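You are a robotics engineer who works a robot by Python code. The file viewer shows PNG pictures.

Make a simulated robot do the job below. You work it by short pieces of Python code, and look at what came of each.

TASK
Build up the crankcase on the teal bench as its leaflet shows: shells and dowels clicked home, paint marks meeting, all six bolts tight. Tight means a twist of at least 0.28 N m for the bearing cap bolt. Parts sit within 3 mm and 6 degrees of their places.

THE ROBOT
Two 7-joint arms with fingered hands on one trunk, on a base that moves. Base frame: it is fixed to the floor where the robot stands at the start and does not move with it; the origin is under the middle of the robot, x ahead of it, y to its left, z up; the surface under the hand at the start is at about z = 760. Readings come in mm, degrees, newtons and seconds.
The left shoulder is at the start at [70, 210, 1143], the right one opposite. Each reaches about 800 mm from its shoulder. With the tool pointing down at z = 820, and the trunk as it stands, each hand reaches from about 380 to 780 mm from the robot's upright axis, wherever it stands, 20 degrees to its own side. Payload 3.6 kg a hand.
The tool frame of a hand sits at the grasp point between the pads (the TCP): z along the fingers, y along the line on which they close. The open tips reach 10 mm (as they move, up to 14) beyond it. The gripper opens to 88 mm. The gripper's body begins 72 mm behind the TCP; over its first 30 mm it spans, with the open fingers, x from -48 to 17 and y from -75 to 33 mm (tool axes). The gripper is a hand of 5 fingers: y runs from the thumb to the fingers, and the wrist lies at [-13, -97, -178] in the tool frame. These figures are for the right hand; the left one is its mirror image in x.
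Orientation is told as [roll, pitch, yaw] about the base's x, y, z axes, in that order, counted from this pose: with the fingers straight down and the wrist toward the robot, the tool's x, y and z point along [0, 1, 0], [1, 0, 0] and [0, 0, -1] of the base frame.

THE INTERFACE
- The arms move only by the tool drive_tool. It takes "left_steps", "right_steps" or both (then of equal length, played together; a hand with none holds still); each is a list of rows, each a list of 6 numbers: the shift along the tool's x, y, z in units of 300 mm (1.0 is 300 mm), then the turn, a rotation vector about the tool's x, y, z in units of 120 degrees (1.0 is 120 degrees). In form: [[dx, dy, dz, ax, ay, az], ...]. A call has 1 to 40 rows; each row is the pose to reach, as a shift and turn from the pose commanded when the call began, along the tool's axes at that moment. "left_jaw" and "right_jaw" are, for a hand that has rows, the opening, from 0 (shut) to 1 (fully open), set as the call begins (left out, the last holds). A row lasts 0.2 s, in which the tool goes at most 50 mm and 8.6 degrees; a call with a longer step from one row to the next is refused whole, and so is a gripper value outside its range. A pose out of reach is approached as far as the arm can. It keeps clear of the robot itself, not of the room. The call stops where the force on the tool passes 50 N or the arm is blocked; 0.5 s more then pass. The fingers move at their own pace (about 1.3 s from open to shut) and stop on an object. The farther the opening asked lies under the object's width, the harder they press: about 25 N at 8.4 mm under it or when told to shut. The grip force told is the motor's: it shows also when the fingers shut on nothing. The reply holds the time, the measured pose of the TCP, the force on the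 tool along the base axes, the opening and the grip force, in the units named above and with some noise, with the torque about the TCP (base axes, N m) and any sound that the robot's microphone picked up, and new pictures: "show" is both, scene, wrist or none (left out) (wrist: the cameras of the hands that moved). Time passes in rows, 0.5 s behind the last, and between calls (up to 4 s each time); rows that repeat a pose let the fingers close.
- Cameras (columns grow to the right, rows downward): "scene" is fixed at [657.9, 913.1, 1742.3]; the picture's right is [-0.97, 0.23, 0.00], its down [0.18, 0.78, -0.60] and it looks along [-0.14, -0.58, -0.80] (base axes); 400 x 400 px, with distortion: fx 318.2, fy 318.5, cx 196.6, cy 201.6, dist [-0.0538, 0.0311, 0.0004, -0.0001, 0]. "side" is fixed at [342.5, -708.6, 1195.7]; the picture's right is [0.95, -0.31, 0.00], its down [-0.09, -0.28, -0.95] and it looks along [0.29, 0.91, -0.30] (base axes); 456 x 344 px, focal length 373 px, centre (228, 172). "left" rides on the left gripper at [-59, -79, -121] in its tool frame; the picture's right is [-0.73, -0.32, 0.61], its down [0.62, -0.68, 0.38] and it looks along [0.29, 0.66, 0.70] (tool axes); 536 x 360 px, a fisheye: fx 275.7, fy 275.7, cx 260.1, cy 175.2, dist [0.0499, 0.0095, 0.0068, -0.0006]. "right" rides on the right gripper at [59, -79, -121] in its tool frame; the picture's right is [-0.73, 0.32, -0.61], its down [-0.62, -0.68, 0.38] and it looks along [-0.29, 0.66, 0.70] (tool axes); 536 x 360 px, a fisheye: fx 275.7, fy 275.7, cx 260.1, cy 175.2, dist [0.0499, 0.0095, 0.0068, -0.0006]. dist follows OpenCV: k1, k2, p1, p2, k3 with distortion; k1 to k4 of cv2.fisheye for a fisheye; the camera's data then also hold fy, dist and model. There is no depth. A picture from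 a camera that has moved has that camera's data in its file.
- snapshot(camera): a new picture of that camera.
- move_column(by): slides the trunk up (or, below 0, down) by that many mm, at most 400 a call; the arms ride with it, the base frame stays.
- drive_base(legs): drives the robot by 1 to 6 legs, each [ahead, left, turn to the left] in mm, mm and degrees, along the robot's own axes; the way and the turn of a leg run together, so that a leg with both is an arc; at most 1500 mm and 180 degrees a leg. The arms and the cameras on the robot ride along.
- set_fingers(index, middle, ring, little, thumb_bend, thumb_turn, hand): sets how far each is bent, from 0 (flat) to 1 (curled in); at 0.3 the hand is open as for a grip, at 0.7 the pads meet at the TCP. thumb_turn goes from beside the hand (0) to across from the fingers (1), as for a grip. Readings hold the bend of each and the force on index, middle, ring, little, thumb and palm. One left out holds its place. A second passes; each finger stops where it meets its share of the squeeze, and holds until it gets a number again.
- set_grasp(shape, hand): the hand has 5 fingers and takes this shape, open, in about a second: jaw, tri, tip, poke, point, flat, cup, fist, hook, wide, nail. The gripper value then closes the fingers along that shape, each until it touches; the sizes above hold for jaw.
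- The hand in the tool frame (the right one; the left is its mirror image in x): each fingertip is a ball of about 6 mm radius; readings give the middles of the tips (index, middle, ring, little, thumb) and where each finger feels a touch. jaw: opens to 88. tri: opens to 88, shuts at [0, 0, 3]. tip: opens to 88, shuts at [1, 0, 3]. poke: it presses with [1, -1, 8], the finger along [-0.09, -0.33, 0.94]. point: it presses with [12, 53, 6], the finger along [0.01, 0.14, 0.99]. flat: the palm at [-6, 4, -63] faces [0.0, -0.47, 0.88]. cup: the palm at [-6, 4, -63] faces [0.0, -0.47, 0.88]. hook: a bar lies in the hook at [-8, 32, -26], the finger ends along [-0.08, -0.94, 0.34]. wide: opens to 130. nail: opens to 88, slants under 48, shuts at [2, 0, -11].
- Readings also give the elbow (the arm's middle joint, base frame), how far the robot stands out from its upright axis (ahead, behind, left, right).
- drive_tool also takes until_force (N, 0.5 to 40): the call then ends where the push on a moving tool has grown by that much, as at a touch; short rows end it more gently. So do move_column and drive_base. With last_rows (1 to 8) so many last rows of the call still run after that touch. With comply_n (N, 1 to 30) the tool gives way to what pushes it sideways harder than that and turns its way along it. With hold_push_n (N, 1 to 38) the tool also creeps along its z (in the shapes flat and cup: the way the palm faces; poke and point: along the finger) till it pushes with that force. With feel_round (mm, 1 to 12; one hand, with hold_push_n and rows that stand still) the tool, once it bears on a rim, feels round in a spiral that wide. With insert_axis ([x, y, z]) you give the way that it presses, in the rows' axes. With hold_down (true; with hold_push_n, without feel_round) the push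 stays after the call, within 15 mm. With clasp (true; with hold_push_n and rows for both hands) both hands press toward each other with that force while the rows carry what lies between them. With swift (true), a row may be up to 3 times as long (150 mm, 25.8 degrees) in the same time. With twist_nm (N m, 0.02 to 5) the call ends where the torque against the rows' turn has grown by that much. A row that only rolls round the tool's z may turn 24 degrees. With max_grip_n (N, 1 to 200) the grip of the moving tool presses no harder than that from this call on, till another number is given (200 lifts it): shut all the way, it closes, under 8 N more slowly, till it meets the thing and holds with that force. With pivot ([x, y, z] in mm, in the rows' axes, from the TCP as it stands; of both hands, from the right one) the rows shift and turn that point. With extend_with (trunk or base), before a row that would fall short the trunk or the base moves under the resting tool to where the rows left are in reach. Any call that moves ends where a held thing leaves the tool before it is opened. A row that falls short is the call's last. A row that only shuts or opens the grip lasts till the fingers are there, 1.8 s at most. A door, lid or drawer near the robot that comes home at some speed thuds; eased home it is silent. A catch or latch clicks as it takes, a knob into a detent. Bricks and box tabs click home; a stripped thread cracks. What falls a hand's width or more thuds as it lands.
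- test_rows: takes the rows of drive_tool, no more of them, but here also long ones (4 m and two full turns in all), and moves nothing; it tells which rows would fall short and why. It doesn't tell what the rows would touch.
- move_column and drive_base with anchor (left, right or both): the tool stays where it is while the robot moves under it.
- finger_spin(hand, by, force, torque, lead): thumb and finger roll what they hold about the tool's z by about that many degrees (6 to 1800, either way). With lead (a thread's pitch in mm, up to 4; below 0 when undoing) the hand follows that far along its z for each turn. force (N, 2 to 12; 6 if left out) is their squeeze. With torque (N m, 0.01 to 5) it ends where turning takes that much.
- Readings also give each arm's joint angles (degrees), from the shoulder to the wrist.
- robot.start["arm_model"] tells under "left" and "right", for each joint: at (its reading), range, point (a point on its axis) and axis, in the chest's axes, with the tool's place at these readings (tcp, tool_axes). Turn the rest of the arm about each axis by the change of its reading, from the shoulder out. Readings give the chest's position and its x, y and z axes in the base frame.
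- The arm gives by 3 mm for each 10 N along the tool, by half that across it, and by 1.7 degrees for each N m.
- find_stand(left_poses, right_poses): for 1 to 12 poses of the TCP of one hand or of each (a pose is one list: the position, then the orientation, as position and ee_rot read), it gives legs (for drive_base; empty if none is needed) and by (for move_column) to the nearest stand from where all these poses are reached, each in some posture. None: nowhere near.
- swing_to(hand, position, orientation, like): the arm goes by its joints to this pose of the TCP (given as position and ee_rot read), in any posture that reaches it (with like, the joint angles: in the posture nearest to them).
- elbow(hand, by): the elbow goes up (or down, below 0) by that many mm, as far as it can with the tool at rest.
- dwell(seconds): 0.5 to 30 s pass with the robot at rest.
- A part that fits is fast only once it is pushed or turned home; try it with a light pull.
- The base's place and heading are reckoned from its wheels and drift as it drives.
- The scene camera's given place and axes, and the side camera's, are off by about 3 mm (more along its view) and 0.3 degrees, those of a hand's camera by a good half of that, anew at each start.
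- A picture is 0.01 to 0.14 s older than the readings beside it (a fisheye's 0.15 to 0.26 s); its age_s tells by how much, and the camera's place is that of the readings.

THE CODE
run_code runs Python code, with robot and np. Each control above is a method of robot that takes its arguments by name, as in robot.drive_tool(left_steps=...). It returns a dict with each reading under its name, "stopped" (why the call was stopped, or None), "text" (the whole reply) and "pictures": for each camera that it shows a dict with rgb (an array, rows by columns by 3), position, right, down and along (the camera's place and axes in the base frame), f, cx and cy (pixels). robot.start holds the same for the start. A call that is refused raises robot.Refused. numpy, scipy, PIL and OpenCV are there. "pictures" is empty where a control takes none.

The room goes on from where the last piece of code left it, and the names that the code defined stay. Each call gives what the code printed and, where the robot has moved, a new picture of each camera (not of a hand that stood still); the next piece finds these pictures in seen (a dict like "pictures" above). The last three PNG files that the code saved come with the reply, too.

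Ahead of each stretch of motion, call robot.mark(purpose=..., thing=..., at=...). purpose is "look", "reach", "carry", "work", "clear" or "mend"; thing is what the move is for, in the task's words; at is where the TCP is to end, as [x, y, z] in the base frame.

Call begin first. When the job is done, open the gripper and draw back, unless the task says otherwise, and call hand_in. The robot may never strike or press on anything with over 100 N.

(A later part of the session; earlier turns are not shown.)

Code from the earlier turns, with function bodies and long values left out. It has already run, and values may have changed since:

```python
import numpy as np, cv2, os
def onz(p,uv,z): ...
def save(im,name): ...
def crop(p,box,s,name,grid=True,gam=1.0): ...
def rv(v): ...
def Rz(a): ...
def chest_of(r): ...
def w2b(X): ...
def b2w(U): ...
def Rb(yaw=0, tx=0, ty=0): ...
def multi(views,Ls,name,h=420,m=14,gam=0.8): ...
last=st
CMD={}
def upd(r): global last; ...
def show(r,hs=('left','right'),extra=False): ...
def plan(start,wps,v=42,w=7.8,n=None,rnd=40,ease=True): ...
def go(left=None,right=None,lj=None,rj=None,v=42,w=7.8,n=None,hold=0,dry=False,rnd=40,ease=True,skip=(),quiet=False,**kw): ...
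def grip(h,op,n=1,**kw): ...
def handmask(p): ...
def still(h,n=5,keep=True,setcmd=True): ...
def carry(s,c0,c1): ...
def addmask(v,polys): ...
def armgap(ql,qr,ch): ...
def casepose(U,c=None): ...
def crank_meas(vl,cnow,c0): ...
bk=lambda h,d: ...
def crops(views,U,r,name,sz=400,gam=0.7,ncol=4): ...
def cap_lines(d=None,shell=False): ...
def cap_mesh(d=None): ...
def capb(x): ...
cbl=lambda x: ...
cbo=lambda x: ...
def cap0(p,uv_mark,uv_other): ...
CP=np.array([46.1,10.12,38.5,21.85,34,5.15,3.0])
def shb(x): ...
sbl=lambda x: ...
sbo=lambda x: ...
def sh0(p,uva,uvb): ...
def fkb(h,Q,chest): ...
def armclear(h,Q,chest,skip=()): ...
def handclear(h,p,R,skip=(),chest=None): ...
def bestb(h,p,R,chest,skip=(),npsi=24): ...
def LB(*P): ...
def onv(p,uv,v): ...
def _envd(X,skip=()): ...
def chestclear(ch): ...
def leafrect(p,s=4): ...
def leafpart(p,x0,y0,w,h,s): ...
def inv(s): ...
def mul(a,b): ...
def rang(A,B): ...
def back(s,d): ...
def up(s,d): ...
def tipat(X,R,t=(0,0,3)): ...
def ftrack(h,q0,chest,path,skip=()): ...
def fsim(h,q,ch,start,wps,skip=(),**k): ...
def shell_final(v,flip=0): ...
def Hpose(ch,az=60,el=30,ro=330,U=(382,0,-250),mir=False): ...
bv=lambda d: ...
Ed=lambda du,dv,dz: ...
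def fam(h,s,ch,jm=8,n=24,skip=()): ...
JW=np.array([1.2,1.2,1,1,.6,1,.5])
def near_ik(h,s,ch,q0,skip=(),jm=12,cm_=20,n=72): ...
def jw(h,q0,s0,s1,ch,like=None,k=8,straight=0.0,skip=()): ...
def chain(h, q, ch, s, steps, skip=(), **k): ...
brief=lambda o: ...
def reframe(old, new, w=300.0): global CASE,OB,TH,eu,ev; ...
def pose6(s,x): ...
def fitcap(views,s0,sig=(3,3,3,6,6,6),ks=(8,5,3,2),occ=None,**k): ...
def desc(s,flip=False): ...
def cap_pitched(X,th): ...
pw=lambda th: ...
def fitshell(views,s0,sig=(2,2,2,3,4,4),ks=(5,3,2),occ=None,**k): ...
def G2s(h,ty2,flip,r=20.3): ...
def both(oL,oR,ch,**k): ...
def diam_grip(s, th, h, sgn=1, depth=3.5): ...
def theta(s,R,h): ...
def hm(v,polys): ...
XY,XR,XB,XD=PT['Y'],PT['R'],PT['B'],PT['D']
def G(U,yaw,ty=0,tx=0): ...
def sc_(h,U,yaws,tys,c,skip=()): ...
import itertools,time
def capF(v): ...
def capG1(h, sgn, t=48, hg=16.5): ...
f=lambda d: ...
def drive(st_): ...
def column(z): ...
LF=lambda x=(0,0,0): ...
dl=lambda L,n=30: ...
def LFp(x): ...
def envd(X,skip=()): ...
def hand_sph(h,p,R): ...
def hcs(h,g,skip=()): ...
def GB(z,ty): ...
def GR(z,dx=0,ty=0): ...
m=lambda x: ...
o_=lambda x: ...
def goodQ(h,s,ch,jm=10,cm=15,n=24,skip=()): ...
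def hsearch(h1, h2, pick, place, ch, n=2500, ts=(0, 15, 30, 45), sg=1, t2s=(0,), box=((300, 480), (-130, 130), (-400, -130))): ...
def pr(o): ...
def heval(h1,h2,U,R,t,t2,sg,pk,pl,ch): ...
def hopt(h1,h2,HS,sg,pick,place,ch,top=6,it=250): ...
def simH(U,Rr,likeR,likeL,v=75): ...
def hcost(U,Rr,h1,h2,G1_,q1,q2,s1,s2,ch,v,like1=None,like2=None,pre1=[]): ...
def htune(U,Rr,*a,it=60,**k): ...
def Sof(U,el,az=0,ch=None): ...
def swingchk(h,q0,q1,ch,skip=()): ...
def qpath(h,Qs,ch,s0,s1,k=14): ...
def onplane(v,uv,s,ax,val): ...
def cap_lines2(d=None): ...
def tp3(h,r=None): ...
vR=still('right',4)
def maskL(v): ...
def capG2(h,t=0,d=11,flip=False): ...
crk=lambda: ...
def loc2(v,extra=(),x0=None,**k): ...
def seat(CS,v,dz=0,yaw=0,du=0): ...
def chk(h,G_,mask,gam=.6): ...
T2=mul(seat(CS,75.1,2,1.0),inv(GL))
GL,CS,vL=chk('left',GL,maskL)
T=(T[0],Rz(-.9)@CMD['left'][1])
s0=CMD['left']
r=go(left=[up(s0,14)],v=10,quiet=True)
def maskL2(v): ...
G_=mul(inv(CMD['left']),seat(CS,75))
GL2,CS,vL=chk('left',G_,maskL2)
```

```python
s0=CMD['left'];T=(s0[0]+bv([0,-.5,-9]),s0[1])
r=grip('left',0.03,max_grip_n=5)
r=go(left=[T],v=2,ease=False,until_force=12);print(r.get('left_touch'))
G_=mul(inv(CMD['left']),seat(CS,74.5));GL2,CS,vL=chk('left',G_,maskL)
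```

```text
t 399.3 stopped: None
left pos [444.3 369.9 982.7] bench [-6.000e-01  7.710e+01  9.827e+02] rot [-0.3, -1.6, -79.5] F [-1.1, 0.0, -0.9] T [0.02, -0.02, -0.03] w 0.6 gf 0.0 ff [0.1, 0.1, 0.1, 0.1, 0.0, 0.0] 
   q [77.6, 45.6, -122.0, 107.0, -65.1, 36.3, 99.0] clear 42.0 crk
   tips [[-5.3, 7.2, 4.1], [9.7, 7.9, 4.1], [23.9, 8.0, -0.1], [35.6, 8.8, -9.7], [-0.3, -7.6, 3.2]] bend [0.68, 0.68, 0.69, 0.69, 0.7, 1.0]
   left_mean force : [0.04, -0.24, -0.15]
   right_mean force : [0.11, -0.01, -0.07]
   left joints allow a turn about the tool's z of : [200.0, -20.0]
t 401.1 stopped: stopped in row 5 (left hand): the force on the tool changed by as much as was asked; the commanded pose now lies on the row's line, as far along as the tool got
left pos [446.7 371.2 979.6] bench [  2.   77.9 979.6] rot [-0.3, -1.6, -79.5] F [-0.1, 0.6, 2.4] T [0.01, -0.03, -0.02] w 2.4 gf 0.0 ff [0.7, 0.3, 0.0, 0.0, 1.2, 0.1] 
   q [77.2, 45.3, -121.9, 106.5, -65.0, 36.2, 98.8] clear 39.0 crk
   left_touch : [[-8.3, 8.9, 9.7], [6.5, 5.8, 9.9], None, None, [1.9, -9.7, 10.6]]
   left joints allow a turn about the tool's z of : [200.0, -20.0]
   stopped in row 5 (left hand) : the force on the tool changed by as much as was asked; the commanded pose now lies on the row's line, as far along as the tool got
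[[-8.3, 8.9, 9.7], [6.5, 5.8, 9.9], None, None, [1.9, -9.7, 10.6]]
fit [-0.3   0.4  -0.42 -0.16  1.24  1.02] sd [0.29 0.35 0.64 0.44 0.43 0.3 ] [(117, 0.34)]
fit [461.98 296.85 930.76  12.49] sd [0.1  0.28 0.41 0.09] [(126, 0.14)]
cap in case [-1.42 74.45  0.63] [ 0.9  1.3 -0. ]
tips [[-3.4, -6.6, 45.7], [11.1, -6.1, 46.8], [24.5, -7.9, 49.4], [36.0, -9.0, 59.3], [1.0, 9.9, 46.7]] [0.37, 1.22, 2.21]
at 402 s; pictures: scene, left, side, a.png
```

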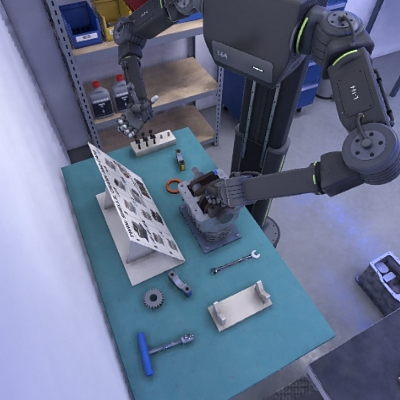

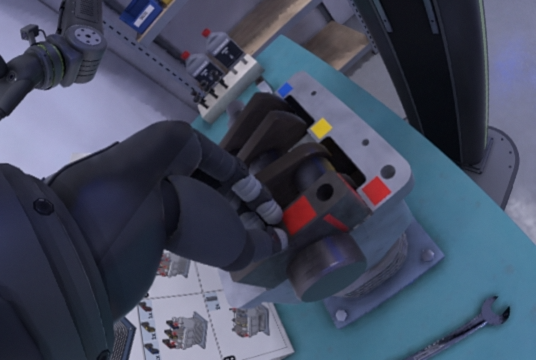

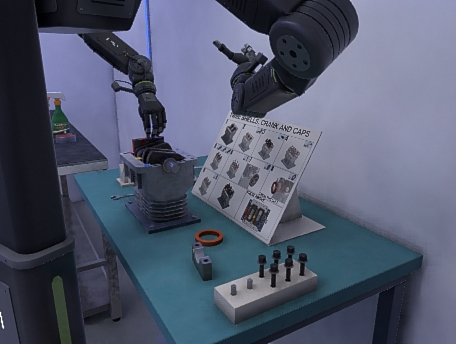

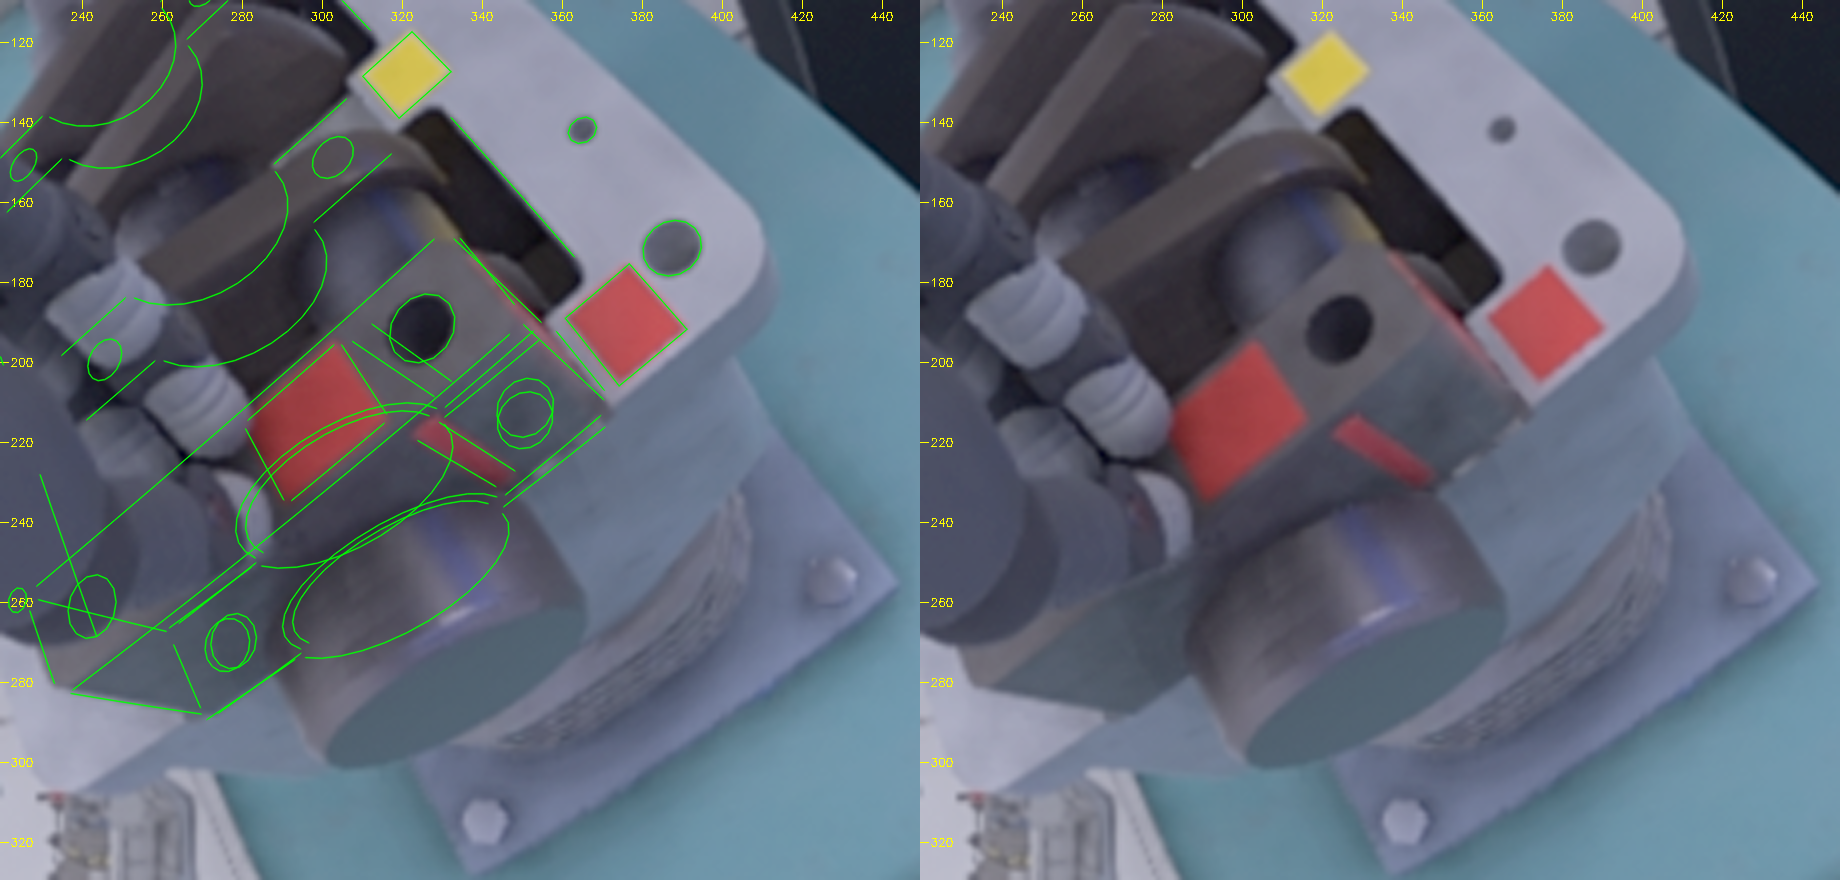

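```python
ch=chest_of(last);qL=np.array(last['left_joint angles']);qR=np.array(last['right_joint angles']);c135=(np.r_[ch[0][:2],1350],ch[1])
gY=mul(capb(XY),capG1('left',1,44));L0=CMD['left']
preY=carry(up(gY,45),c135,ch)
for via in ([-110,-20,1040],[-90,-100,1030]):
    oL=chain('left',qL,ch,L0,[up(L0,50),(b2w(via),Rb(-95,0,15)),(b2w([-60,-270,960]),Rb(-100,0,38)),preY]);print(brief(oL),min(armgap(q,qR,ch) for q in oL['Q']))
oP=chain('left',oL['q'],c135,up(gY,45),[gY,up(gY,60)]);print(brief(oP));qp=oP['q']
res=[];t0=time.time()
for U in itertools.product((400,450),(-60,0,60),(-230,-180)):
  for el in (-15,-30,-42):
    for az in (-20,-5,10):
        S=Sof(U,el,az,c135);P1_=mul(S,capG1('left',1,44));P2_=mul(S,capG2('right'))
        Q2,m2=goodQ('right',back(P2_,60),c135);k=Q2[:,5]<0 if len(Q2) else []
        if not np.any(k): continue
        q2=Q2[k][np.linalg.norm((Q2[k]-[60,40,-90,110,60,-45,20])*JW,axis=1).argmin()]
        try:
            o1=chain('left',qp,c135,up(gY,60),[('j',P1_)]);F=mul(capF(0),capG2('right'))
            o2=chain('right',q2,c135,back(P2_,60),[P2_,back(P2_,15),('j',up(F,90)),up(F,9)],skip=('crk','crk2'))
        except TypeError: continue
        res.append((o1['n']+o2['n']+sum(max(0,16-o['jm']) for o in (o1,o2))+.3*max(0,40-min(o1['c'],o1['hc']))+abs(el)/8,U,el,az,brief(o1),q2.round(),brief(o2)))
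print(time.time()-t0)
for r_ in sorted(res,key=lambda a:a[0])[:5]: print(*r_,sep='\n    ')
```

```text
{'q': [-30, -13, -44, 81, -155, 33, 49], 'jm': 0.0, 'c': -38.0, 'hc': 5.0, 'err': 13.0, 'n': 15.0} 136.7593827339089
{'q': [-30, -13, -44, 81, -154, 33, 49], 'jm': 0.0, 'c': -39.0, 'hc': 2.0, 'err': 17.6, 'n': 14.0} 134.77505303917246
{'q': [-32, -13, -44, 85, -157, 35, 50], 'jm': 7.0, 'c': -42.0, 'hc': 61.0, 'err': 0.7, 'n': 4.0}
18.582428693771362
77.175
    (450, 0, -180)
    -15
    -20
    {'q': [36, 40, -67, 99, -154, -36, -45], 'jm': 8.0, 'c': -41.0, 'hc': -41.0, 'err': 1.0, 'n': 27.0}
    [ 77.  46. -64. 121.  88. -57.   3.]
    {'q': [48, 30, -93, 124, 26, -59, 35], 'jm': 11.0, 'c': 77.0, 'hc': 49.0, 'err': 0.8, 'n': 11.0}
79.175
    (400, 60, -180)
    -15
    -20
    {'q': [27, 53, -64, 110, -154, -40, -46], 'jm': 8.0, 'c': -38.0, 'hc': -51.0, 'err': 0.9, 'n': 27.0}
    [ 76.  36. -64. 128.  74. -62.  21.]
    {'q': [47, 30, -92, 124, 26, -60, 34], 'jm': 11.0, 'c': 77.0, 'hc': 41.0, 'err': 0.4, 'n': 10.0}
79.575
    (400, 0, -180)
    -15
    -20
    {'q': [25, 42, -60, 109, -160, -31, -46], 'jm': 4.0, 'c': -33.0, 'hc': -39.0, 'err': 0.8, 'n': 27.0}
    [ 75.  49. -62. 132.  84. -58.  12.]
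    {'q': [47, 30, -92, 124, 26, -60, 34], 'jm': 11.0, 'c': 77.0, 'hc': 42.0, 'err': 0.4, 'n': 10.0}
79.775
    (450, 60, -180)
    -15
    -20
    {'q': [43, 50, -77, 100, -146, -45, -47], 'jm': 8.0, 'c': -53.0, 'hc': -53.0, 'err': 0.9, 'n': 27.0}
    [ 77.  34. -64. 117.  79. -60.  11.]
    {'q': [48, 30, -93, 124, 26, -60, 35], 'jm': 11.0, 'c': 77.0, 'hc': 44.0, 'err': 0.4, 'n': 10.0}
80.575
    (400, 0, -230)
    -15
    -5
    {'q': [-10, 10, -19, 107, -47, 37, 172], 'jm': 0.0, 'c': -39.0, 'hc': -29.0, 'err': 0.3, 'n': 25.0}
    [ 68.  48. -64. 123.  96. -55. -16.]
    {'q': [45, 30, -90, 124, 26, -60, 33], 'jm': 11.0, 'c': 77.0, 'hc': 48.0, 'err': 0.8, 'n': 9.0}
at 402 s; pictures: none, as the robot has not moved
```

```python
R0_=CMD['right'];tY=42
gY=mul(capb(XY),capG1('right',1,tY));preY=up(gY,48);qY=np.array([47,27,-130,75,-75,63,-27.])
def bumped(W,b,pw=1): 
    tt=np.linspace(0,1,len(W)+1)[1:];return [(w_[0]+np.sin(np.pi*t**pw)*bv(b),w_[1]) for w_,t in zip(W,tt)]
def straighten(W,s0,k):
    tt=np.linspace(0,1,len(W)+1)[1:];return [((1-k)*w_[0]+k*((1-t)*s0[0]+t*W[-1][0]),w_[1]) for w_,t in zip(W,tt)]
for k,bump in ((0,[0,-40,30]),(.5,[0,-40,30]),(.8,[0,-40,40]),(.5,[0,0,40])):
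    W=bumped(straighten(qpath('right',[qR,(qR+qY)/2,qY],ch,R0_,preY),R0_,k),bump)
    oR=fsim('right',qR,ch,R0_,W,rnd=10);oR['W']=W;print(k,bump,brief(oR))
o2=chain('right',oR['q'],ch,preY,[gY,up(gY,50)]);print(brief(o2))
for U,el,az in (((430,-20,-210),18,0),((420,-40,-230),22,-10),((400,-40,-230),25,-15),((400,-60,-250),25,-20)):
    S=Sof(U,el,az,ch);PR=mul(S,capG1('right',1,tY));PL=mul(S,capG2('left'));qH=near_ik('right',PR,ch,np.array([25,35,-70,105,50,35,90.]))
    W=bumped(straighten(qpath('right',[o2['q'],(o2['q']+qH)/2,qH],ch,up(gY,50),PR),up(gY,50),.5),[0,-30,40]);o3=fsim('right',o2['q'],ch,up(gY,50),W,rnd=10)
    oL=chain('left',qL,ch,L0,[up(L0,50),('j',back(PL,100)),back(PL,30),PL]);print(U,el,az,brief(o3),brief(oL))
```

```text
0 [0, -40, 30] {'q': [38, 40, -107, 82, -95, 81, -20], 'jm': 0.0, 'c': 93.0, 'hc': 58.0, 'err': 0.3, 'n': 32.0}
0.5 [0, -40, 30] {'q': [38, 40, -107, 82, -95, 81, -20], 'jm': 0.0, 'c': 89.0, 'hc': 58.0, 'err': 0.7, 'n': 32.0}
0.8 [0, -40, 40] {'q': [41, 39, -112, 82, -92, 78, -20], 'jm': 0.0, 'c': 63.0, 'hc': 55.0, 'err': 2.0, 'n': 32.0}
0.5 [0, 0, 40] {'q': [38, 40, -107, 82, -95, 81, -20], 'jm': 0.0, 'c': 92.0, 'hc': 58.0, 'err': 0.7, 'n': 32.0}
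{'q': [38, 40, -107, 83, -95, 81, -20], 'jm': 0.0, 'c': 80.0, 'hc': 50.0, 'err': 0.9, 'n': 4.0}
(430, -20, -210) 18 0 {'q': [15, 39, -55, 109, 45, 29, 99], 'jm': 0.0, 'c': 86.0, 'hc': 59.0, 'err': 0.6, 'n': 31.0} {'q': [99, 41, -109, 112, -50, 28, 133], 'jm': 25.0, 'c': 181.0, 'hc': 57.0, 'err': 0.7, 'n': 13.0}
(420, -40, -230) 22 -10 {'q': [11, 42, -56, 113, 62, 32, 74], 'jm': 0.0, 'c': 83.0, 'hc': 59.0, 'err': 0.7, 'n': 31.0} {'q': [89, 38, -103, 105, -41, 35, 115], 'jm': 25.0, 'c': 182.0, 'hc': 58.0, 'err': 0.6, 'n': 12.0}
(400, -40, -230) 25 -15 {'q': [19, 48, -72, 119, 81, 44, 53], 'jm': 0.0, 'c': 82.0, 'hc': 59.0, 'err': 0.7, 'n': 31.0} {'q': [86, 39, -101, 106, -37, 38, 108], 'jm': 25.0, 'c': 181.0, 'hc': 58.0, 'err': 0.5, 'n': 12.0}
(400, -60, -250) 25 -20 {'q': [31, 50, -90, 116, 87, 60, 52], 'jm': 0.0, 'c': 78.0, 'hc': 59.0, 'err': 1.0, 'n': 31.0} {'q': [83, 33, -100, 99, -36, 42, 103], 'jm': 25.0, 'c': 181.0, 'hc': 58.0, 'err': 0.7, 'n': 12.0}
at 402 s; pictures: none, as the robot has not moved
```

```python
tY=41;gY=mul(capb(XY),capG1('right',1,tY));preY=up(gY,46)
SY=Sof((420,-40,-230),22,-10,ch);PLY=mul(SY,capG2('left'))
W=bumped(straighten(qpath('right',[qR,(qR+qY)/2,qY],ch,R0_,preY),R0_,.4),[0,-40,30]);oR=fsim('right',qR,ch,R0_,W,rnd=10);oR['W']=W
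oL=chain('left',qL,ch,L0,[up(L0,50),('j',back(PLY,90))]);gp=both(oL,oR,ch,rnd=10);print(brief(oR),brief(oL),gp)
if min(gp)>50 and min(oR['c'],oR['hc'])>40:
    robot.mark(purpose='reach',thing='yellow bearing cap',at=[float(x) for x in gY[0]])
    r=go(left=oL['W'],right=oR['W'],lj=0.45,rj=0.85,rnd=10,max_grip_n=200)
    v1=still('right');addmask(v1,[])
    sC,Ls,_=fitcap([v1],capb(XY),sig=(4,4,1.5,.3,.3,3),ks=(8,5,3,2));desc(sC,True);multi([v1],Ls,'a.png')
```

```text
{'q': [37, 40, -106, 83, -97, 81, -19], 'jm': 0.0, 'c': 92.0, 'hc': 59.0, 'err': 0.7, 'n': 32.0} {'q': [98, 44, -98, 107, -37, 44, 119], 'jm': 25.0, 'c': 181.0, 'hc': 58.0, 'err': 0.5, 'n': 10.0} [241, 233, 225, 218, 211, 203, 197, 190, 186, 185, 186, 189, 195, 205, 219, 235, 254, 272, 291, 308, 320, 321, 324, 327, 331, 336, 342, 350, 354, 348, 344, 343]
t 409.1 stopped: None
left pos [ 585.6  337.4 1281.8] bench [ 130.4   15.1 1281.8] rot [-0.1, -22.0, -62.8] F [0.1, -0.7, -0.7] T [0.01, -0.01, -0.01] w 38.7 gf 0.0 ff [0.0, 0.1, 0.0, 0.0, 0.1, 0.1] 
   q [97.6, 44.2, -97.6, 108.2, -38.1, 43.8, 120.7] clear 215.0 self
right pos [505.6 -23.6 822.9] bench [ -25.1 -320.4  822.9] rot [-41.0, -0.3, -88.0] F [-0.4, -0.1, -0.1] T [0.02, 0.01, -0.01] w 110.7 gf 0.0 ff [0.0, 0.1, 0.1, 0.0, 0.0, 0.0] 
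   q [45.4, 36.9, -120.2, 82.9, -88.5, 73.2, -18.3] clear 58.0 block
   left joints allow a turn about the tool's z of : [60.0, -50.0]
   right joints allow a turn about the tool's z of : [70.0, -220.0]
fit [-2.77  2.28 -1.59 -0.19 -0.04 -0.46] sd [0.18 0.38 0.24 0.25 0.18 0.31] [(162, 0.42)]
[ -30.3 -318.1  800.1] yaw,pitch,roll [-99.8   0.   -0.2]
at 410 s; pictures: scene, right, left, side, a.png
```

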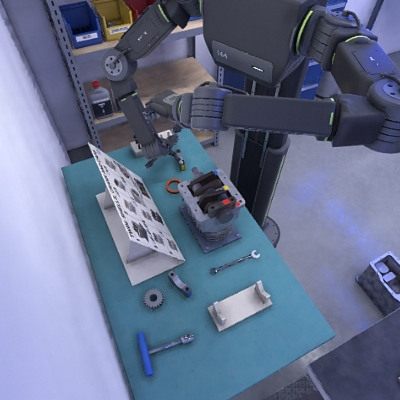

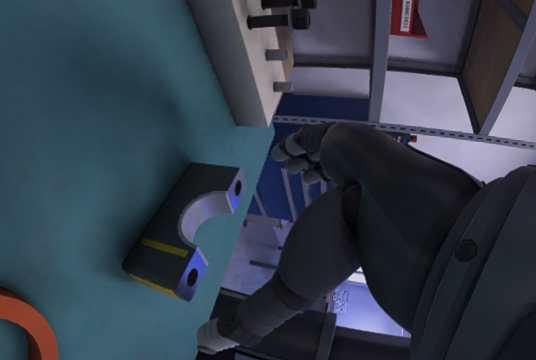

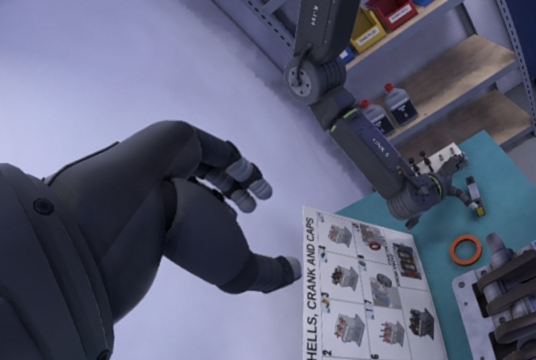

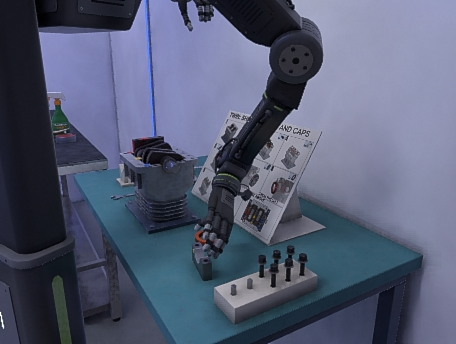

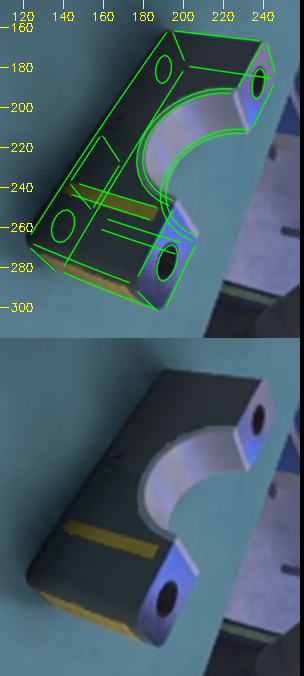

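```python
CY=sC;g=mul(CY,capG1('right',1,tY,17.5));g=(g[0]+g[1]@[0,-1.,0],g[1]);print(hcs('right',g))
r=go(right=[up(g,22),g],rj=0.88,v=14,rnd=8);print(r.get('right_touch'))
r=grip('right',0.58)
v1=still('right')
def maskRw(v): hm(v,[[(536,150),(340,185),(310,205),(285,225),(265,260),(225,280),(212,298),(200,305),(200,335),(536,360)],[(262,160),(265,168),(305,174),(300,200),(340,180),(400,100),(280,120)]])
maskRw(v1);sC,Ls,_=fitcap([v1],CY,sig=(2,2,1,2,2,3),ks=(6,4,3,2));desc(sC,True);GC=mul(inv(v1['tool']),sC);multi([v1],Ls,'a.png');print(last['right_finger forces'],((np.array(last['right_fingertips'])-GC[0])@GC[1]).round(1))
```

```text
[(35.8, 'bench', 12), (38.8, 'leaf', 3), (45.4, 'sup2', 3)]
t 411.0 stopped: None
right pos [502.1 -19.8 779.6] bench [ -27.8 -315.9  779.6] rot [-41.2, 0.1, -87.2] F [-0.9, -1.0, 0.6] T [0.0, -0.01, 0.0] w 114.2 gf 0.0 ff [0.0, 0.0, 0.1, 0.0, 0.0, 0.0] 
   q [40.0, 30.3, -119.1, 69.5, -87.3, 71.5, -24.8] clear 36.0 bench
   right joints allow a turn about the tool's z of : [40.0, -90.0]
None
t 412.3 stopped: None
right pos [502.5 -19.5 779.6] bench [ -27.3 -315.7  779.6] rot [-41.2, 0.3, -87.2] F [1.9, 0.8, 1.7] T [0.09, 0.0, -0.02] w 87.7 gf 25.1 ff [12.4, 6.9, 4.2, 0.1, 23.8, 0.1] 
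   q [40.1, 30.4, -119.1, 69.7, -87.4, 71.3, -24.7] clear 36.0 bench
   tips [[5.1, 52.0, -0.2], [-8.8, 52.0, 1.6], [-24.2, 52.2, -1.1], [-35.8, 43.6, -14.3], [0.3, -49.5, 1.9]] bend [0.3, 0.29, 0.29, 0.35, 0.3, 0.97]
   left_mean force : [0.16, -0.03, -0.07]
   right_mean force : [0.68, 0.24, 0.39]
   right_touch : [[4.9, 47.3, -3.8], [-10.6, 48.7, 2.2], [-22.6, 49.1, -5.4], None, [0.2, -44.4, -5.2]]
   right joints allow a turn about the tool's z of : [40.0, -90.0]
fit [-0.51  0.75 -0.27  2.88 -2.53  4.74] sd [0.31 0.61 0.3  0.87 0.39 0.47] [(99, 0.69)]
[ -31.  -317.4  800.4] yaw,pitch,roll [-104.5    2.7    2.6]
[12.7, 6.9, 4.9, 0.0, 24.8, 0.0] [[ 50.7 -11.1  22.3]
 [ 53.    0.9  13.8]
 [ 52.3   8.8   2.2]
 [ 44.5   9.1 -15.7]
 [-48.7   2.9  24.1]]
at 413 s; pictures: scene, right, side, a.png
```

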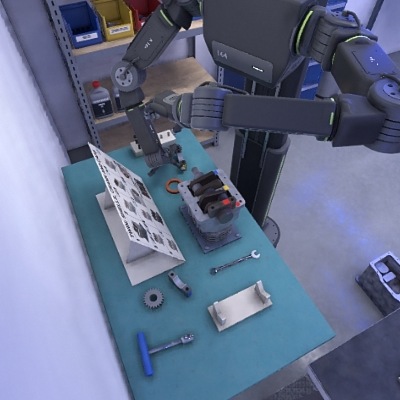

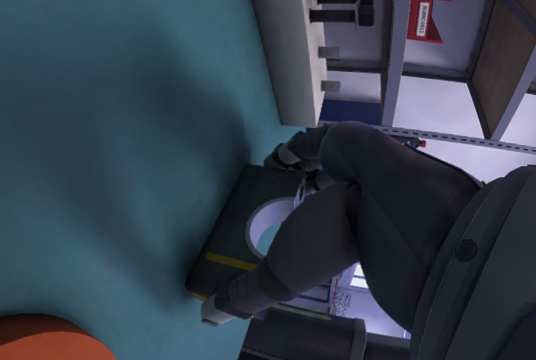

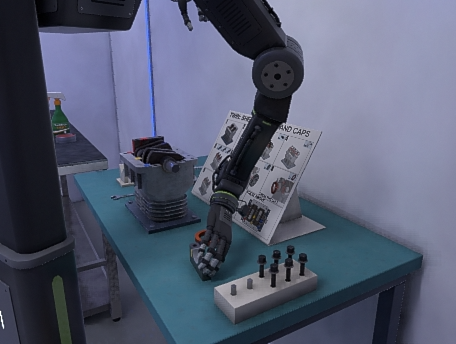

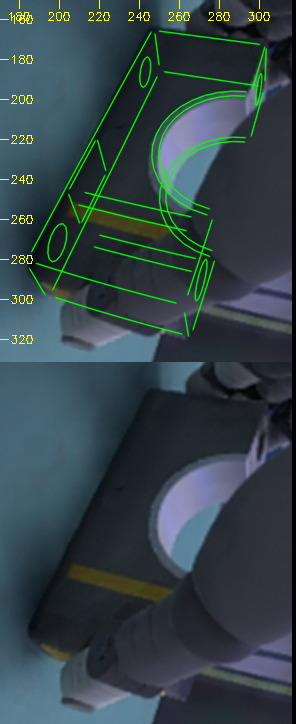

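```python
GC=inv(capG1('right',1,tY,17.5));GC=(GC[0]+[0,1.5,0],GC[1])
ch=chest_of(last);qL=np.array(last['left_joint angles']);qR=np.array(last['right_joint angles']);R0_=CMD['right'];L0=CMD['left']
PR=mul(SY,inv(GC));qH=near_ik('right',PR,ch,np.array([25,35,-70,105,55,35,85.]))
a=up(R0_,55);qa=chain('right',qR,ch,R0_,[a])['q']
W=[a]+bumped(straighten(qpath('right',[qa,(qa+qH)/2,qH],ch,a,PR),a,.5),[0,-40,20]);oR=fsim('right',qR,ch,R0_,W,rnd=10);oR['W']=W
oL=chain('left',qL,ch,L0,[back(PLY,36)]);gp=both(oL,oR,ch,rnd=10);print(brief(oR),brief(oL),gp)
n=oR['n'];dd=[np.linalg.norm(a_[0]-b[0]) for a_,b in zip(plan(L0,oL['W'],n=n,rnd=10),plan(R0_,W,n=n,rnd=10))];print(np.round(dd))
if min(gp)>50 and min(oR['c'],oR['hc'])>30:
    robot.mark(purpose='carry',thing='yellow bearing cap',at=[float(x) for x in PR[0]])
    r=go(left=oL['W'],right=W,rnd=10);print(r['right_finger forces'],r['right_touch'])
    vL=still('left');save(crop(vL,(150,100,420,340),4,None,gam=.6),'a.png')
```

```text
{'q': [34, 47, -86, 112, 79, 50, 66], 'jm': 4.0, 'c': 80.0, 'hc': 49.0, 'err': 0.6, 'n': 32.0} {'q': [92, 41, -100, 107, -41, 39, 117], 'jm': 37.0, 'c': 243.0, 'hc': 217.0, 'err': 0.5, 'n': 3.0} [327, 332, 336, 339, 341, 343, 345, 345, 345, 344, 343, 337, 319, 302, 282, 263, 244, 225, 208, 191, 177, 164, 152, 137, 125, 114, 106, 100, 95, 92, 89, 88]
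[606. 574. 557. 541. 523. 506. 487. 468. 448. 429. 408. 388. 367. 346.
 325. 304. 283. 263. 243. 222. 203. 184. 165. 147. 129. 113.  97.  82.
  68.  56.  49.  46.]
t 413.9 stopped: stopped in row 4 (right hand): the held thing left the tool; the commanded pose is now the measured one
left pos [ 585.6  337.5 1279.5] bench [ 130.5   15.2 1279.5] rot [-0.1, -22.0, -62.8] F [0.3, -0.3, 0.3] T [0.0, 0.03, 0.03] w 38.7 gf 0.0 ff [0.1, 0.0, 0.0, 0.0, 0.1, 0.0] 
   q [97.5, 44.2, -97.7, 108.3, -38.1, 43.8, 120.8] clear 215.0 self
right pos [502.  -18.9 818. ] bench [ -27.7 -315.   818. ] rot [-41.4, 0.0, -88.2] F [-0.5, -0.3, -1.2] T [0.0, 0.02, -0.02] w 74.5 gf 0.0 ff [0.0, 0.0, 0.0, 0.0, 0.1, 0.1] 
   q [45.2, 35.4, -120.7, 81.2, -87.3, 72.4, -19.0] clear 58.0 leaf
   left joints allow a turn about the tool's z of : [60.0, -50.0]
   right joints allow a turn about the tool's z of : [70.0, -220.0]
   stopped in row 4 (right hand) : the held thing left the tool; the commanded pose is now the measured one
Traceback (most recent call last):
  File "code258", line 10, in <module>
    r=go(left=oL['W'],right=W,rnd=10);print(r['right_finger forces'],r['right_touch'])
                                                                     ~^^^^^^^^^^^^^^^
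KeyError: 'right_touch'
at 414 s; pictures: scene, right, side
```

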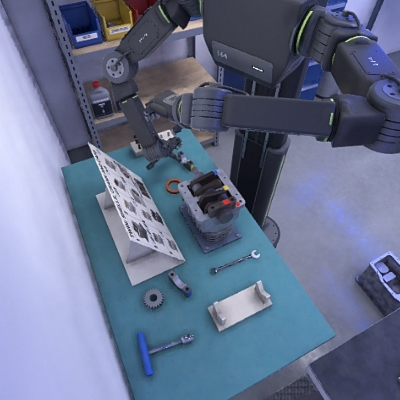

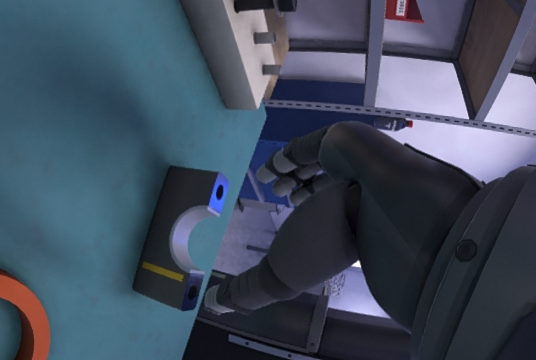

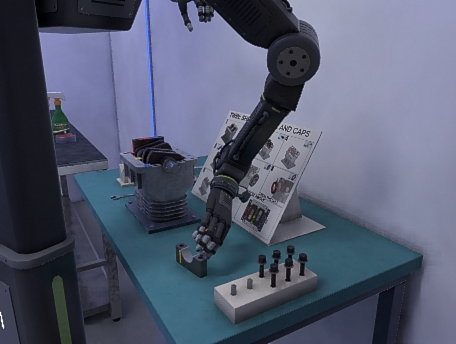

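```python
print(last.get('heard'),last['right_fingertips'])
v2=still('right');addmask(v2,[])
best=None
for du,dy in ((-15,15),(-25,20),(-20,10)):
    s_=(CY[0]+bv([du,0,0]),Rz(dy)@CY[1]);sC,Ls,_=fitcap([v2],s_,sig=(10,6,1.5,.3,.3,10),ks=(14,10,6,4,2));desc(sC,True)
multi([v2],Ls,'a.png');save(np.hstack([crop(v1,(160,130,340,340),4,None,gam=.5),crop(vR,(160,130,340,340),4,None,gam=.6)]),'b.png')
```

```text
None [[4.9, 43.8, 3.5], [-9.1, 42.7, 3.2], [-22.6, 43.3, -0.1], [-35.4, 43.7, -13.8], [0.2, -43.7, 2.3]]
fit [ 0.66 -0.7  -0.35  0.02  0.12 -2.03] sd [0.18 0.85 0.56 0.3  0.26 0.63] [(66, 0.67)]
[ -44.6 -318.6  800.4] yaw,pitch,roll [-82.8  -0.1  -0.2]
fit [-7.93 -3.6   1.98 -0.06  0.02 13.35] sd [0.25 0.98 0.53 0.28 0.28 0.63] [(87, 0.61)]
[ -53.2 -309.6  798.1] yaw,pitch,roll [-93.1  -0.   -0.3]
fit [  1.17  -3.36   3.3   -0.02  -0.05 -11.04] sd [0.22 0.84 0.54 0.29 0.26 0.66] [(69, 0.35)]
[ -47.  -319.2  796.8] yaw,pitch,roll [-78.7   0.1  -0.2]
at 414 s; pictures: scene, side, a.png, b.png
```

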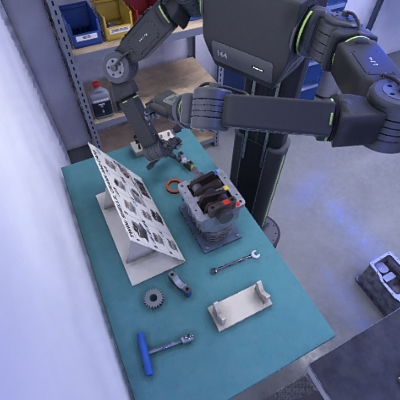

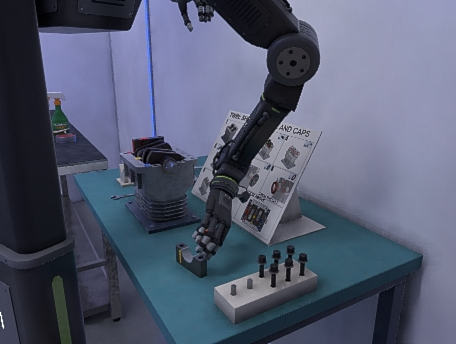

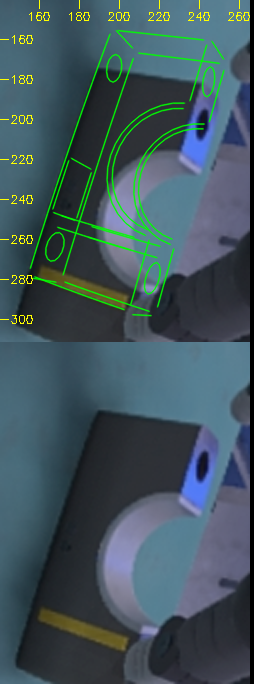

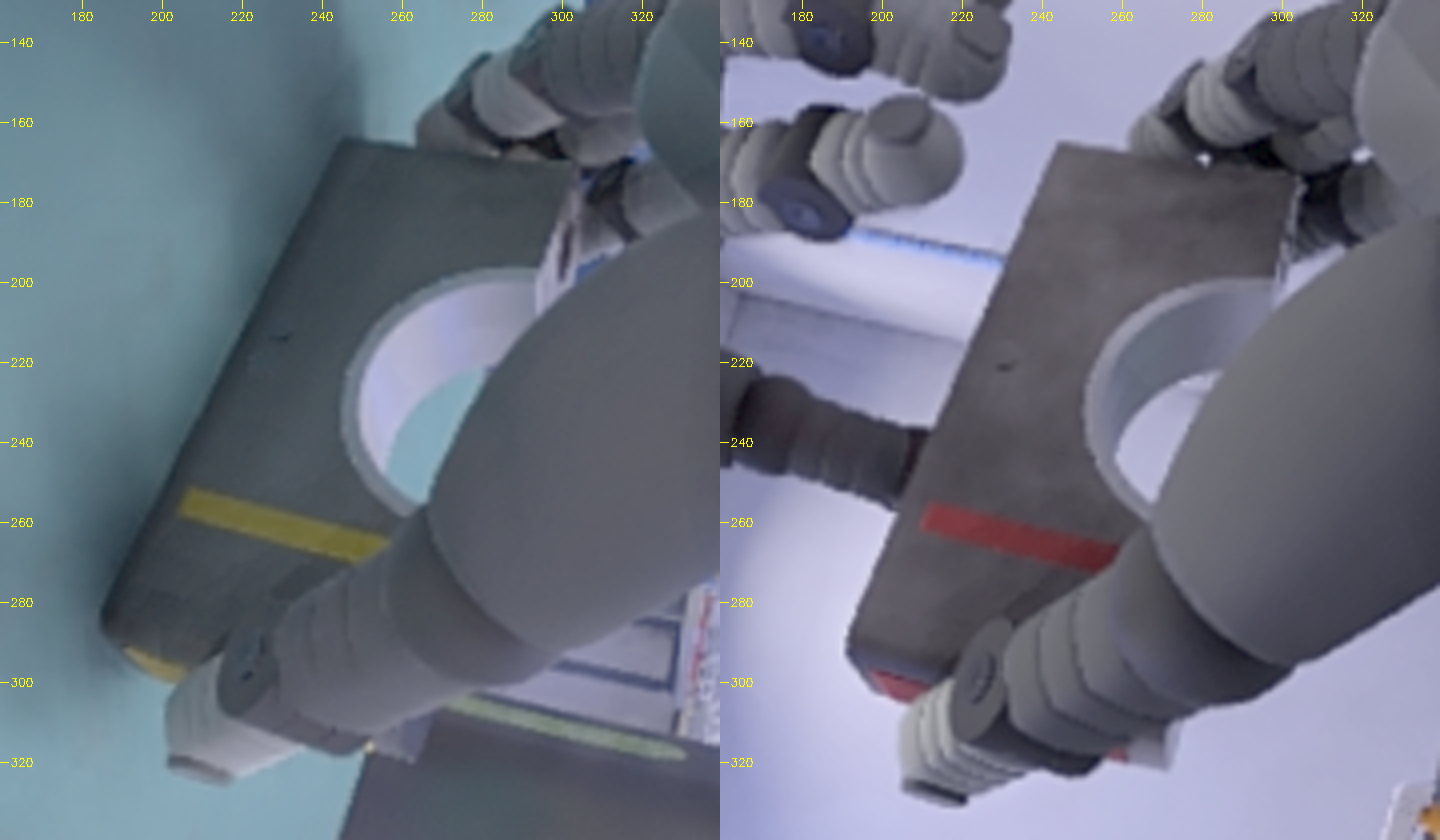

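```python
save(crop(v2,(120,150,260,320),6,None,gam=.5),'b.png')
A=w2b(onz(v2,np.array([189.5,174.5]),761.3));B_=w2b(onz(v2,np.array([148.5,300.]),761.3));print(A,B_)
d=(A-B_)[:2];yw=np.degrees(np.arctan2(d[1],d[0]));d/=np.linalg.norm(d);c=A[:2]-d*44.5+np.array([d[1],-d[0]])*10
print(c,yw)
sC,Ls,_=fitcap([v2],capb(np.r_[c,761.5,yw]),sig=(5,5,1,.3,.3,5),ks=(10,6,4,2));desc(sC,True);multi([v2],Ls,'a.png')
```

```text
[ -28.16386857 -343.84680905  761.3       ] [ -45.69043062 -257.90942985  761.3       ]
[ -46.85470191 -302.24268967] -78.47285452771024
fit [-0.35 -0.12 -1.08 -0.01  0.01 -1.5 ] sd [0.11 0.37 0.21 0.27 0.23 0.58] [(131, 0.33)]
[ -46.8 -301.9  801.1] yaw,pitch,roll [-77.  -0.  -0.]
at 414 s; pictures: b.png, a.png
```

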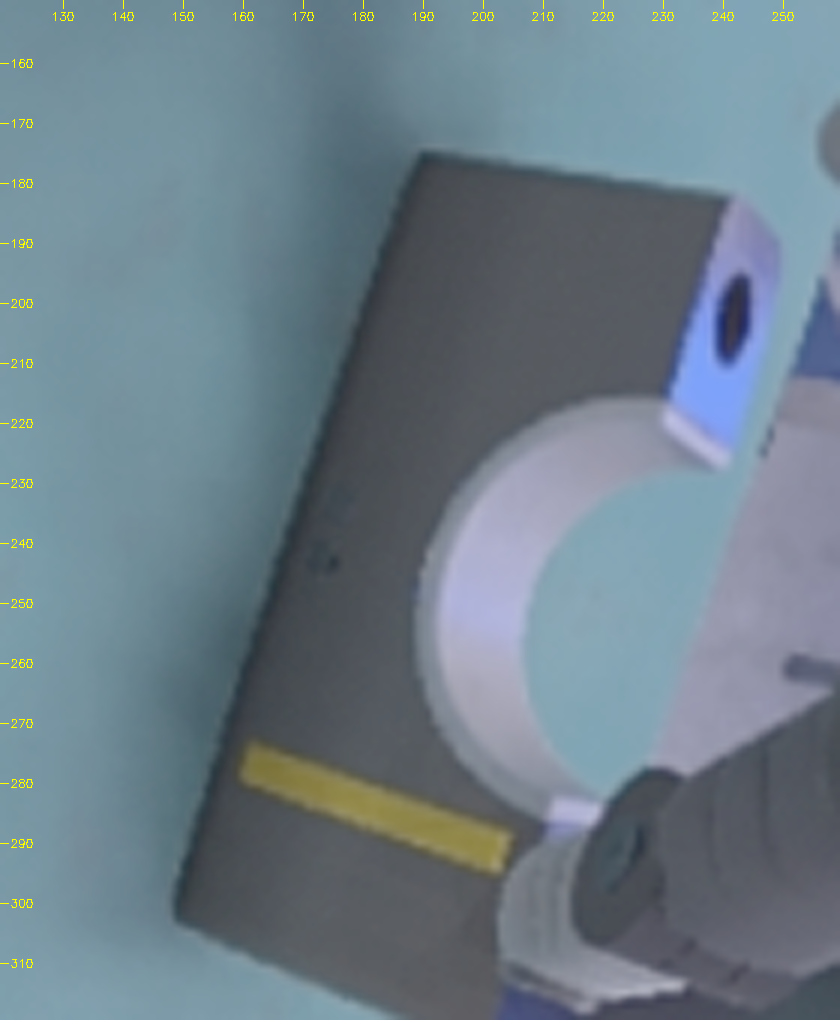

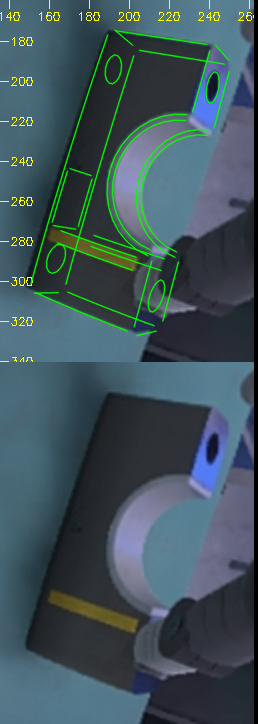

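```python
CY=sC
def capG3(h,t=17,hg=18.5,yaw=7.0):
    # cap pose in the tool for the right hand (mirrored for the left): its length runs from the thumb tip to the middle finger's tip
    R=rv([0,0,yaw])@inv(capG1('right',1,t))[1];p=np.array([-5.8,2.5,2.0])-R@[0,0,CP[2]-hg]
    if h=='left': M=np.diag([-1.,1,1]);R=M@R@np.diag([1.,-1,1]);p=M@p
    return inv((p,R))
print(inv(capG3('right')))
shut=np.array([[5.5,42,5],[-9.7,53,2.3],[-23.3,52,-.8],[-36,46,-15],[0.3,-46,1.3]]);E=capG3('right');print((shut@E[1].T+E[0]).round(1))
ch=chest_of(last);qR=np.array(last['right_joint angles']);R0_=CMD['right']
for t in (17,22):
    g=mul(CY,capG3('right',t));fam('right',g,ch,jm=5,n=36);o=chain('right',qR,ch,R0_,[up(g,45),g]);print(t,brief(o),hcs('right',g))
```

```text
(array([-11.60384821,   1.78737705, -17.12609512]), array([[-0.12186934, -0.94917661,  0.29019241],
       [ 0.99254615, -0.11654423,  0.03563115],
       [ 0.        ,  0.2923717 ,  0.95630476]]))
[[ 37.8 -14.5  27.6]
 [ 50.6  -2.1  21. ]
 [ 51.3  10.   14. ]
 [ 46.9  18.6  -3.5]
 [-48.9  -0.3  19.4]]
    [  45   20 -135   89 -123   74    9] elbow [ 262. -299. -222.]
17 {'q': [45, 21, -135, 89, -123, 75, 9], 'jm': 4.0, 'c': 26.0, 'hc': 28.0, 'err': 0.6, 'n': 8.0} [(27.6, 'crk2', 0), (43.9, 'bench', 12), (67.5, 'case', 0)]
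    [  46   20 -135   87 -117   73    3] elbow [ 265. -298. -220.]
22 {'q': [45, 21, -133, 87, -119, 74, 2], 'jm': 5.0, 'c': 22.0, 'hc': 23.0, 'err': 0.7, 'n': 7.0} [(23.3, 'crk2', 0), (42.1, 'bench', 12), (63.3, 'case', 0)]
at 414 s; pictures: none, as the robot has not moved
```

```python
g=mul(CY,capG3('right',17));g=(g[0]+g[1]@[0,-2.5,0],g[1])
robot.mark(purpose='mend',thing='yellow bearing cap',at=[float(x) for x in g[0]])
r=go(right=[up(R0_,8),up(g,46),up(g,25),g],rj=0.9,v=14,rnd=8);print(r.get('right_touch'),r['right_fingertips'])
v1=still('right')
def maskRw(v): hm(v,[[(536,150),(340,182),(310,200),(285,225),(262,258),(225,280),(215,298),(196,320),(196,360),(536,360)],[(262,150),(265,166),(305,172),(340,180),(400,100),(280,120)]])
maskRw(v1);sC,Ls,_=fitcap([v1],CY,sig=(3,3,1,.3,.3,2),ks=(8,5,3,2));desc(sC,True);multi([v1],Ls,'a.png')
E=mul(inv(sC),v1['tool']);print((shut@E[1].T+E[0]).round(1))
```

```text
t 416.8 stopped: None
right pos [483.3  -1.8 781.9] bench [ -42.3 -294.3  781.9] rot [-17.1, 2.2, -57.8] F [0.7, -0.2, -0.4] T [0.02, 0.01, -0.01] w 116.5 gf 0.0 ff [0.0, 0.1, 0.0, 0.1, 0.1, 0.0] 
   q [45.3, 19.6, -136.6, 89.3, -122.3, 73.5, 10.3] clear 26.0 crk2
   right joints allow a turn about the tool's z of : [310.0, -50.0]
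None [[6.4, 64.5, -7.5], [-9.9, 65.9, -5.9], [-23.5, 65.2, -9.9], [-37.2, 61.5, -27.3], [0.3, -65.7, -7.4]]
fit [-0.07  0.31  0.51 -0.12 -0.19  1.59] sd [0.26 0.27 0.3  0.25 0.23 0.23] [(114, 0.4)]
[ -47.1 -301.9  800.6] yaw,pitch,roll [-78.6   0.2  -0.1]
[[ 35.3 -15.8  27.3]
 [ 48.4  -3.8  20.6]
 [ 49.4   8.3  13.7]
 [ 45.2  17.   -3.8]
 [-51.    0.8  19.2]]
at 417 s; pictures: scene, right, side, a.png
```

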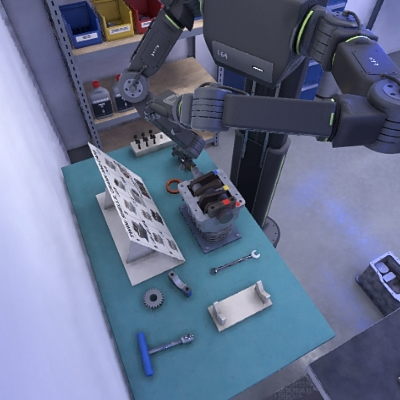

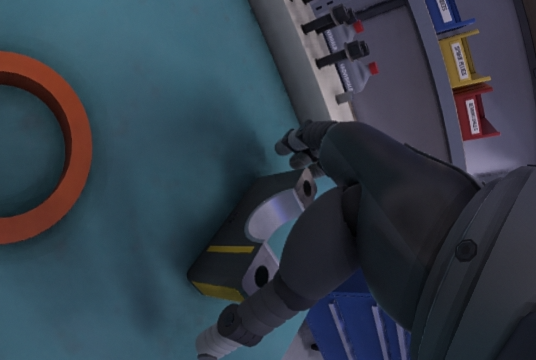

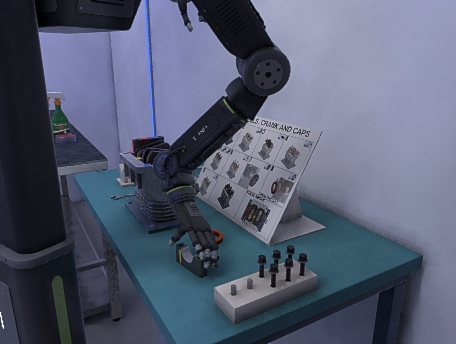

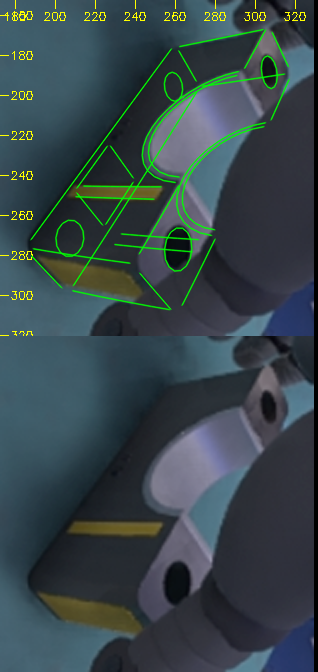

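```python
CY=sC
r=grip('right',0.57)
s0=CMD['right'];r=go(right=[up(s0,10)],v=5,hold=2);print(r['right_fingertips'],r.get('right_touch'),r['right_mean force'])
v2=still('right');hm(v2,[[(250,172),(252,188),(276,190),(292,180),(300,174),(312,176),(316,196),(290,222),(268,250),(262,262),(246,276),(226,280),(219,290),(204,292),(200,330),(536,360),(536,100),(290,120)]])
sC,Ls,_=fitcap([v2],mul(v2['tool'],inv(capG3('right'))),sig=(3,3,3,5,4,4),ks=(8,5,3,2));desc(sC,True);GC=mul(inv(v2['tool']),sC);multi([v2],Ls,'a.png',h=450)
print(last['right_finger forces'],((np.array(last['right_fingertips'])-GC[0])@GC[1]).round(1))
```

```text
t 418.6 stopped: None
right pos [ 4.817e+02 -2.000e-01  7.817e+02] bench [ -43.5 -292.4  781.7] rot [-17.0, 2.3, -57.8] F [-0.6, 2.2, 3.6] T [0.19, 0.03, 0.01] w 88.6 gf 25.2 ff [3.1, 9.5, 5.0, 0.1, 18.6, 0.1] 
   q [45.3, 19.5, -136.6, 89.4, -122.3, 73.6, 10.4] clear 24.0 crk2
   tips [[4.9, 30.5, 5.2], [-10.7, 57.3, -0.1], [-23.4, 54.7, -1.5], [-36.7, 43.5, -14.3], [0.1, -43.8, 3.0]] bend [0.46, 0.25, 0.26, 0.36, 0.34, 1.0]
   left_mean force : [0.05, 0.18, -0.18]
   right_mean force : [-0.03, -0.05, 0.55]
   right_touch : [[1.3, 30.3, 7.2], [-10.7, 54.6, -0.2], [-23.8, 51.8, -6.5], None, [0.6, -38.1, -16.6]]
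   right joints allow a turn about the tool's z of : [310.0, -50.0]
t 420.4 stopped: None
right pos [482.7  -2.5 791. ] bench [ -43.  -294.8  791. ] rot [-17.0, 2.2, -57.8] F [0.0, -0.9, -4.2] T [0.08, -0.02, -0.01] w 76.8 gf 21.5 ff [2.4, 15.0, 8.9, 0.1, 24.0, 0.1] 
   q [46.4, 20.4, -136.6, 92.1, -122.5, 74.6, 11.4] clear 27.0 crk2
   left_mean force : [-0.34, 0.12, -0.01]
   right_mean force : [0.09, 0.26, -3.35]
   right_touch : [[0.6, 27.1, 6.8], [-9.0, 52.9, 2.4], [-22.8, 50.1, -6.6], None, [1.1, -39.0, -15.6]]
   right joints allow a turn about the tool's z of : [300.0, -50.0]
[[4.9, 27.4, 3.4], [-9.7, 55.6, 2.2], [-23.7, 53.7, -1.1], [-35.8, 40.3, -12.0], [0.3, -46.7, 1.7]] [[0.6, 27.1, 6.8], [-9.0, 52.9, 2.4], [-22.8, 50.1, -6.6], None, [1.1, -39.0, -15.6]] [0.09, 0.26, -3.35]
fit [ 2.6   0.3   2.48 -0.67 -0.49  2.69] sd [0.35 0.39 0.46 0.47 0.47 0.35] [(104, 0.43)]
[ -47.  -302.5  808.3] yaw,pitch,roll [-79.6   0.6  -0.8]
[0.8, 6.2, 5.4, 0.1, 10.3, 0.1] [[ 28.5 -15.4  24.3]
 [ 51.4  -6.5  17.7]
 [ 50.9   7.3  10.9]
 [ 39.4  17.9  -3.3]
 [-52.6   2.4  17.2]]
at 421 s; pictures: scene, right, side, a.png
```

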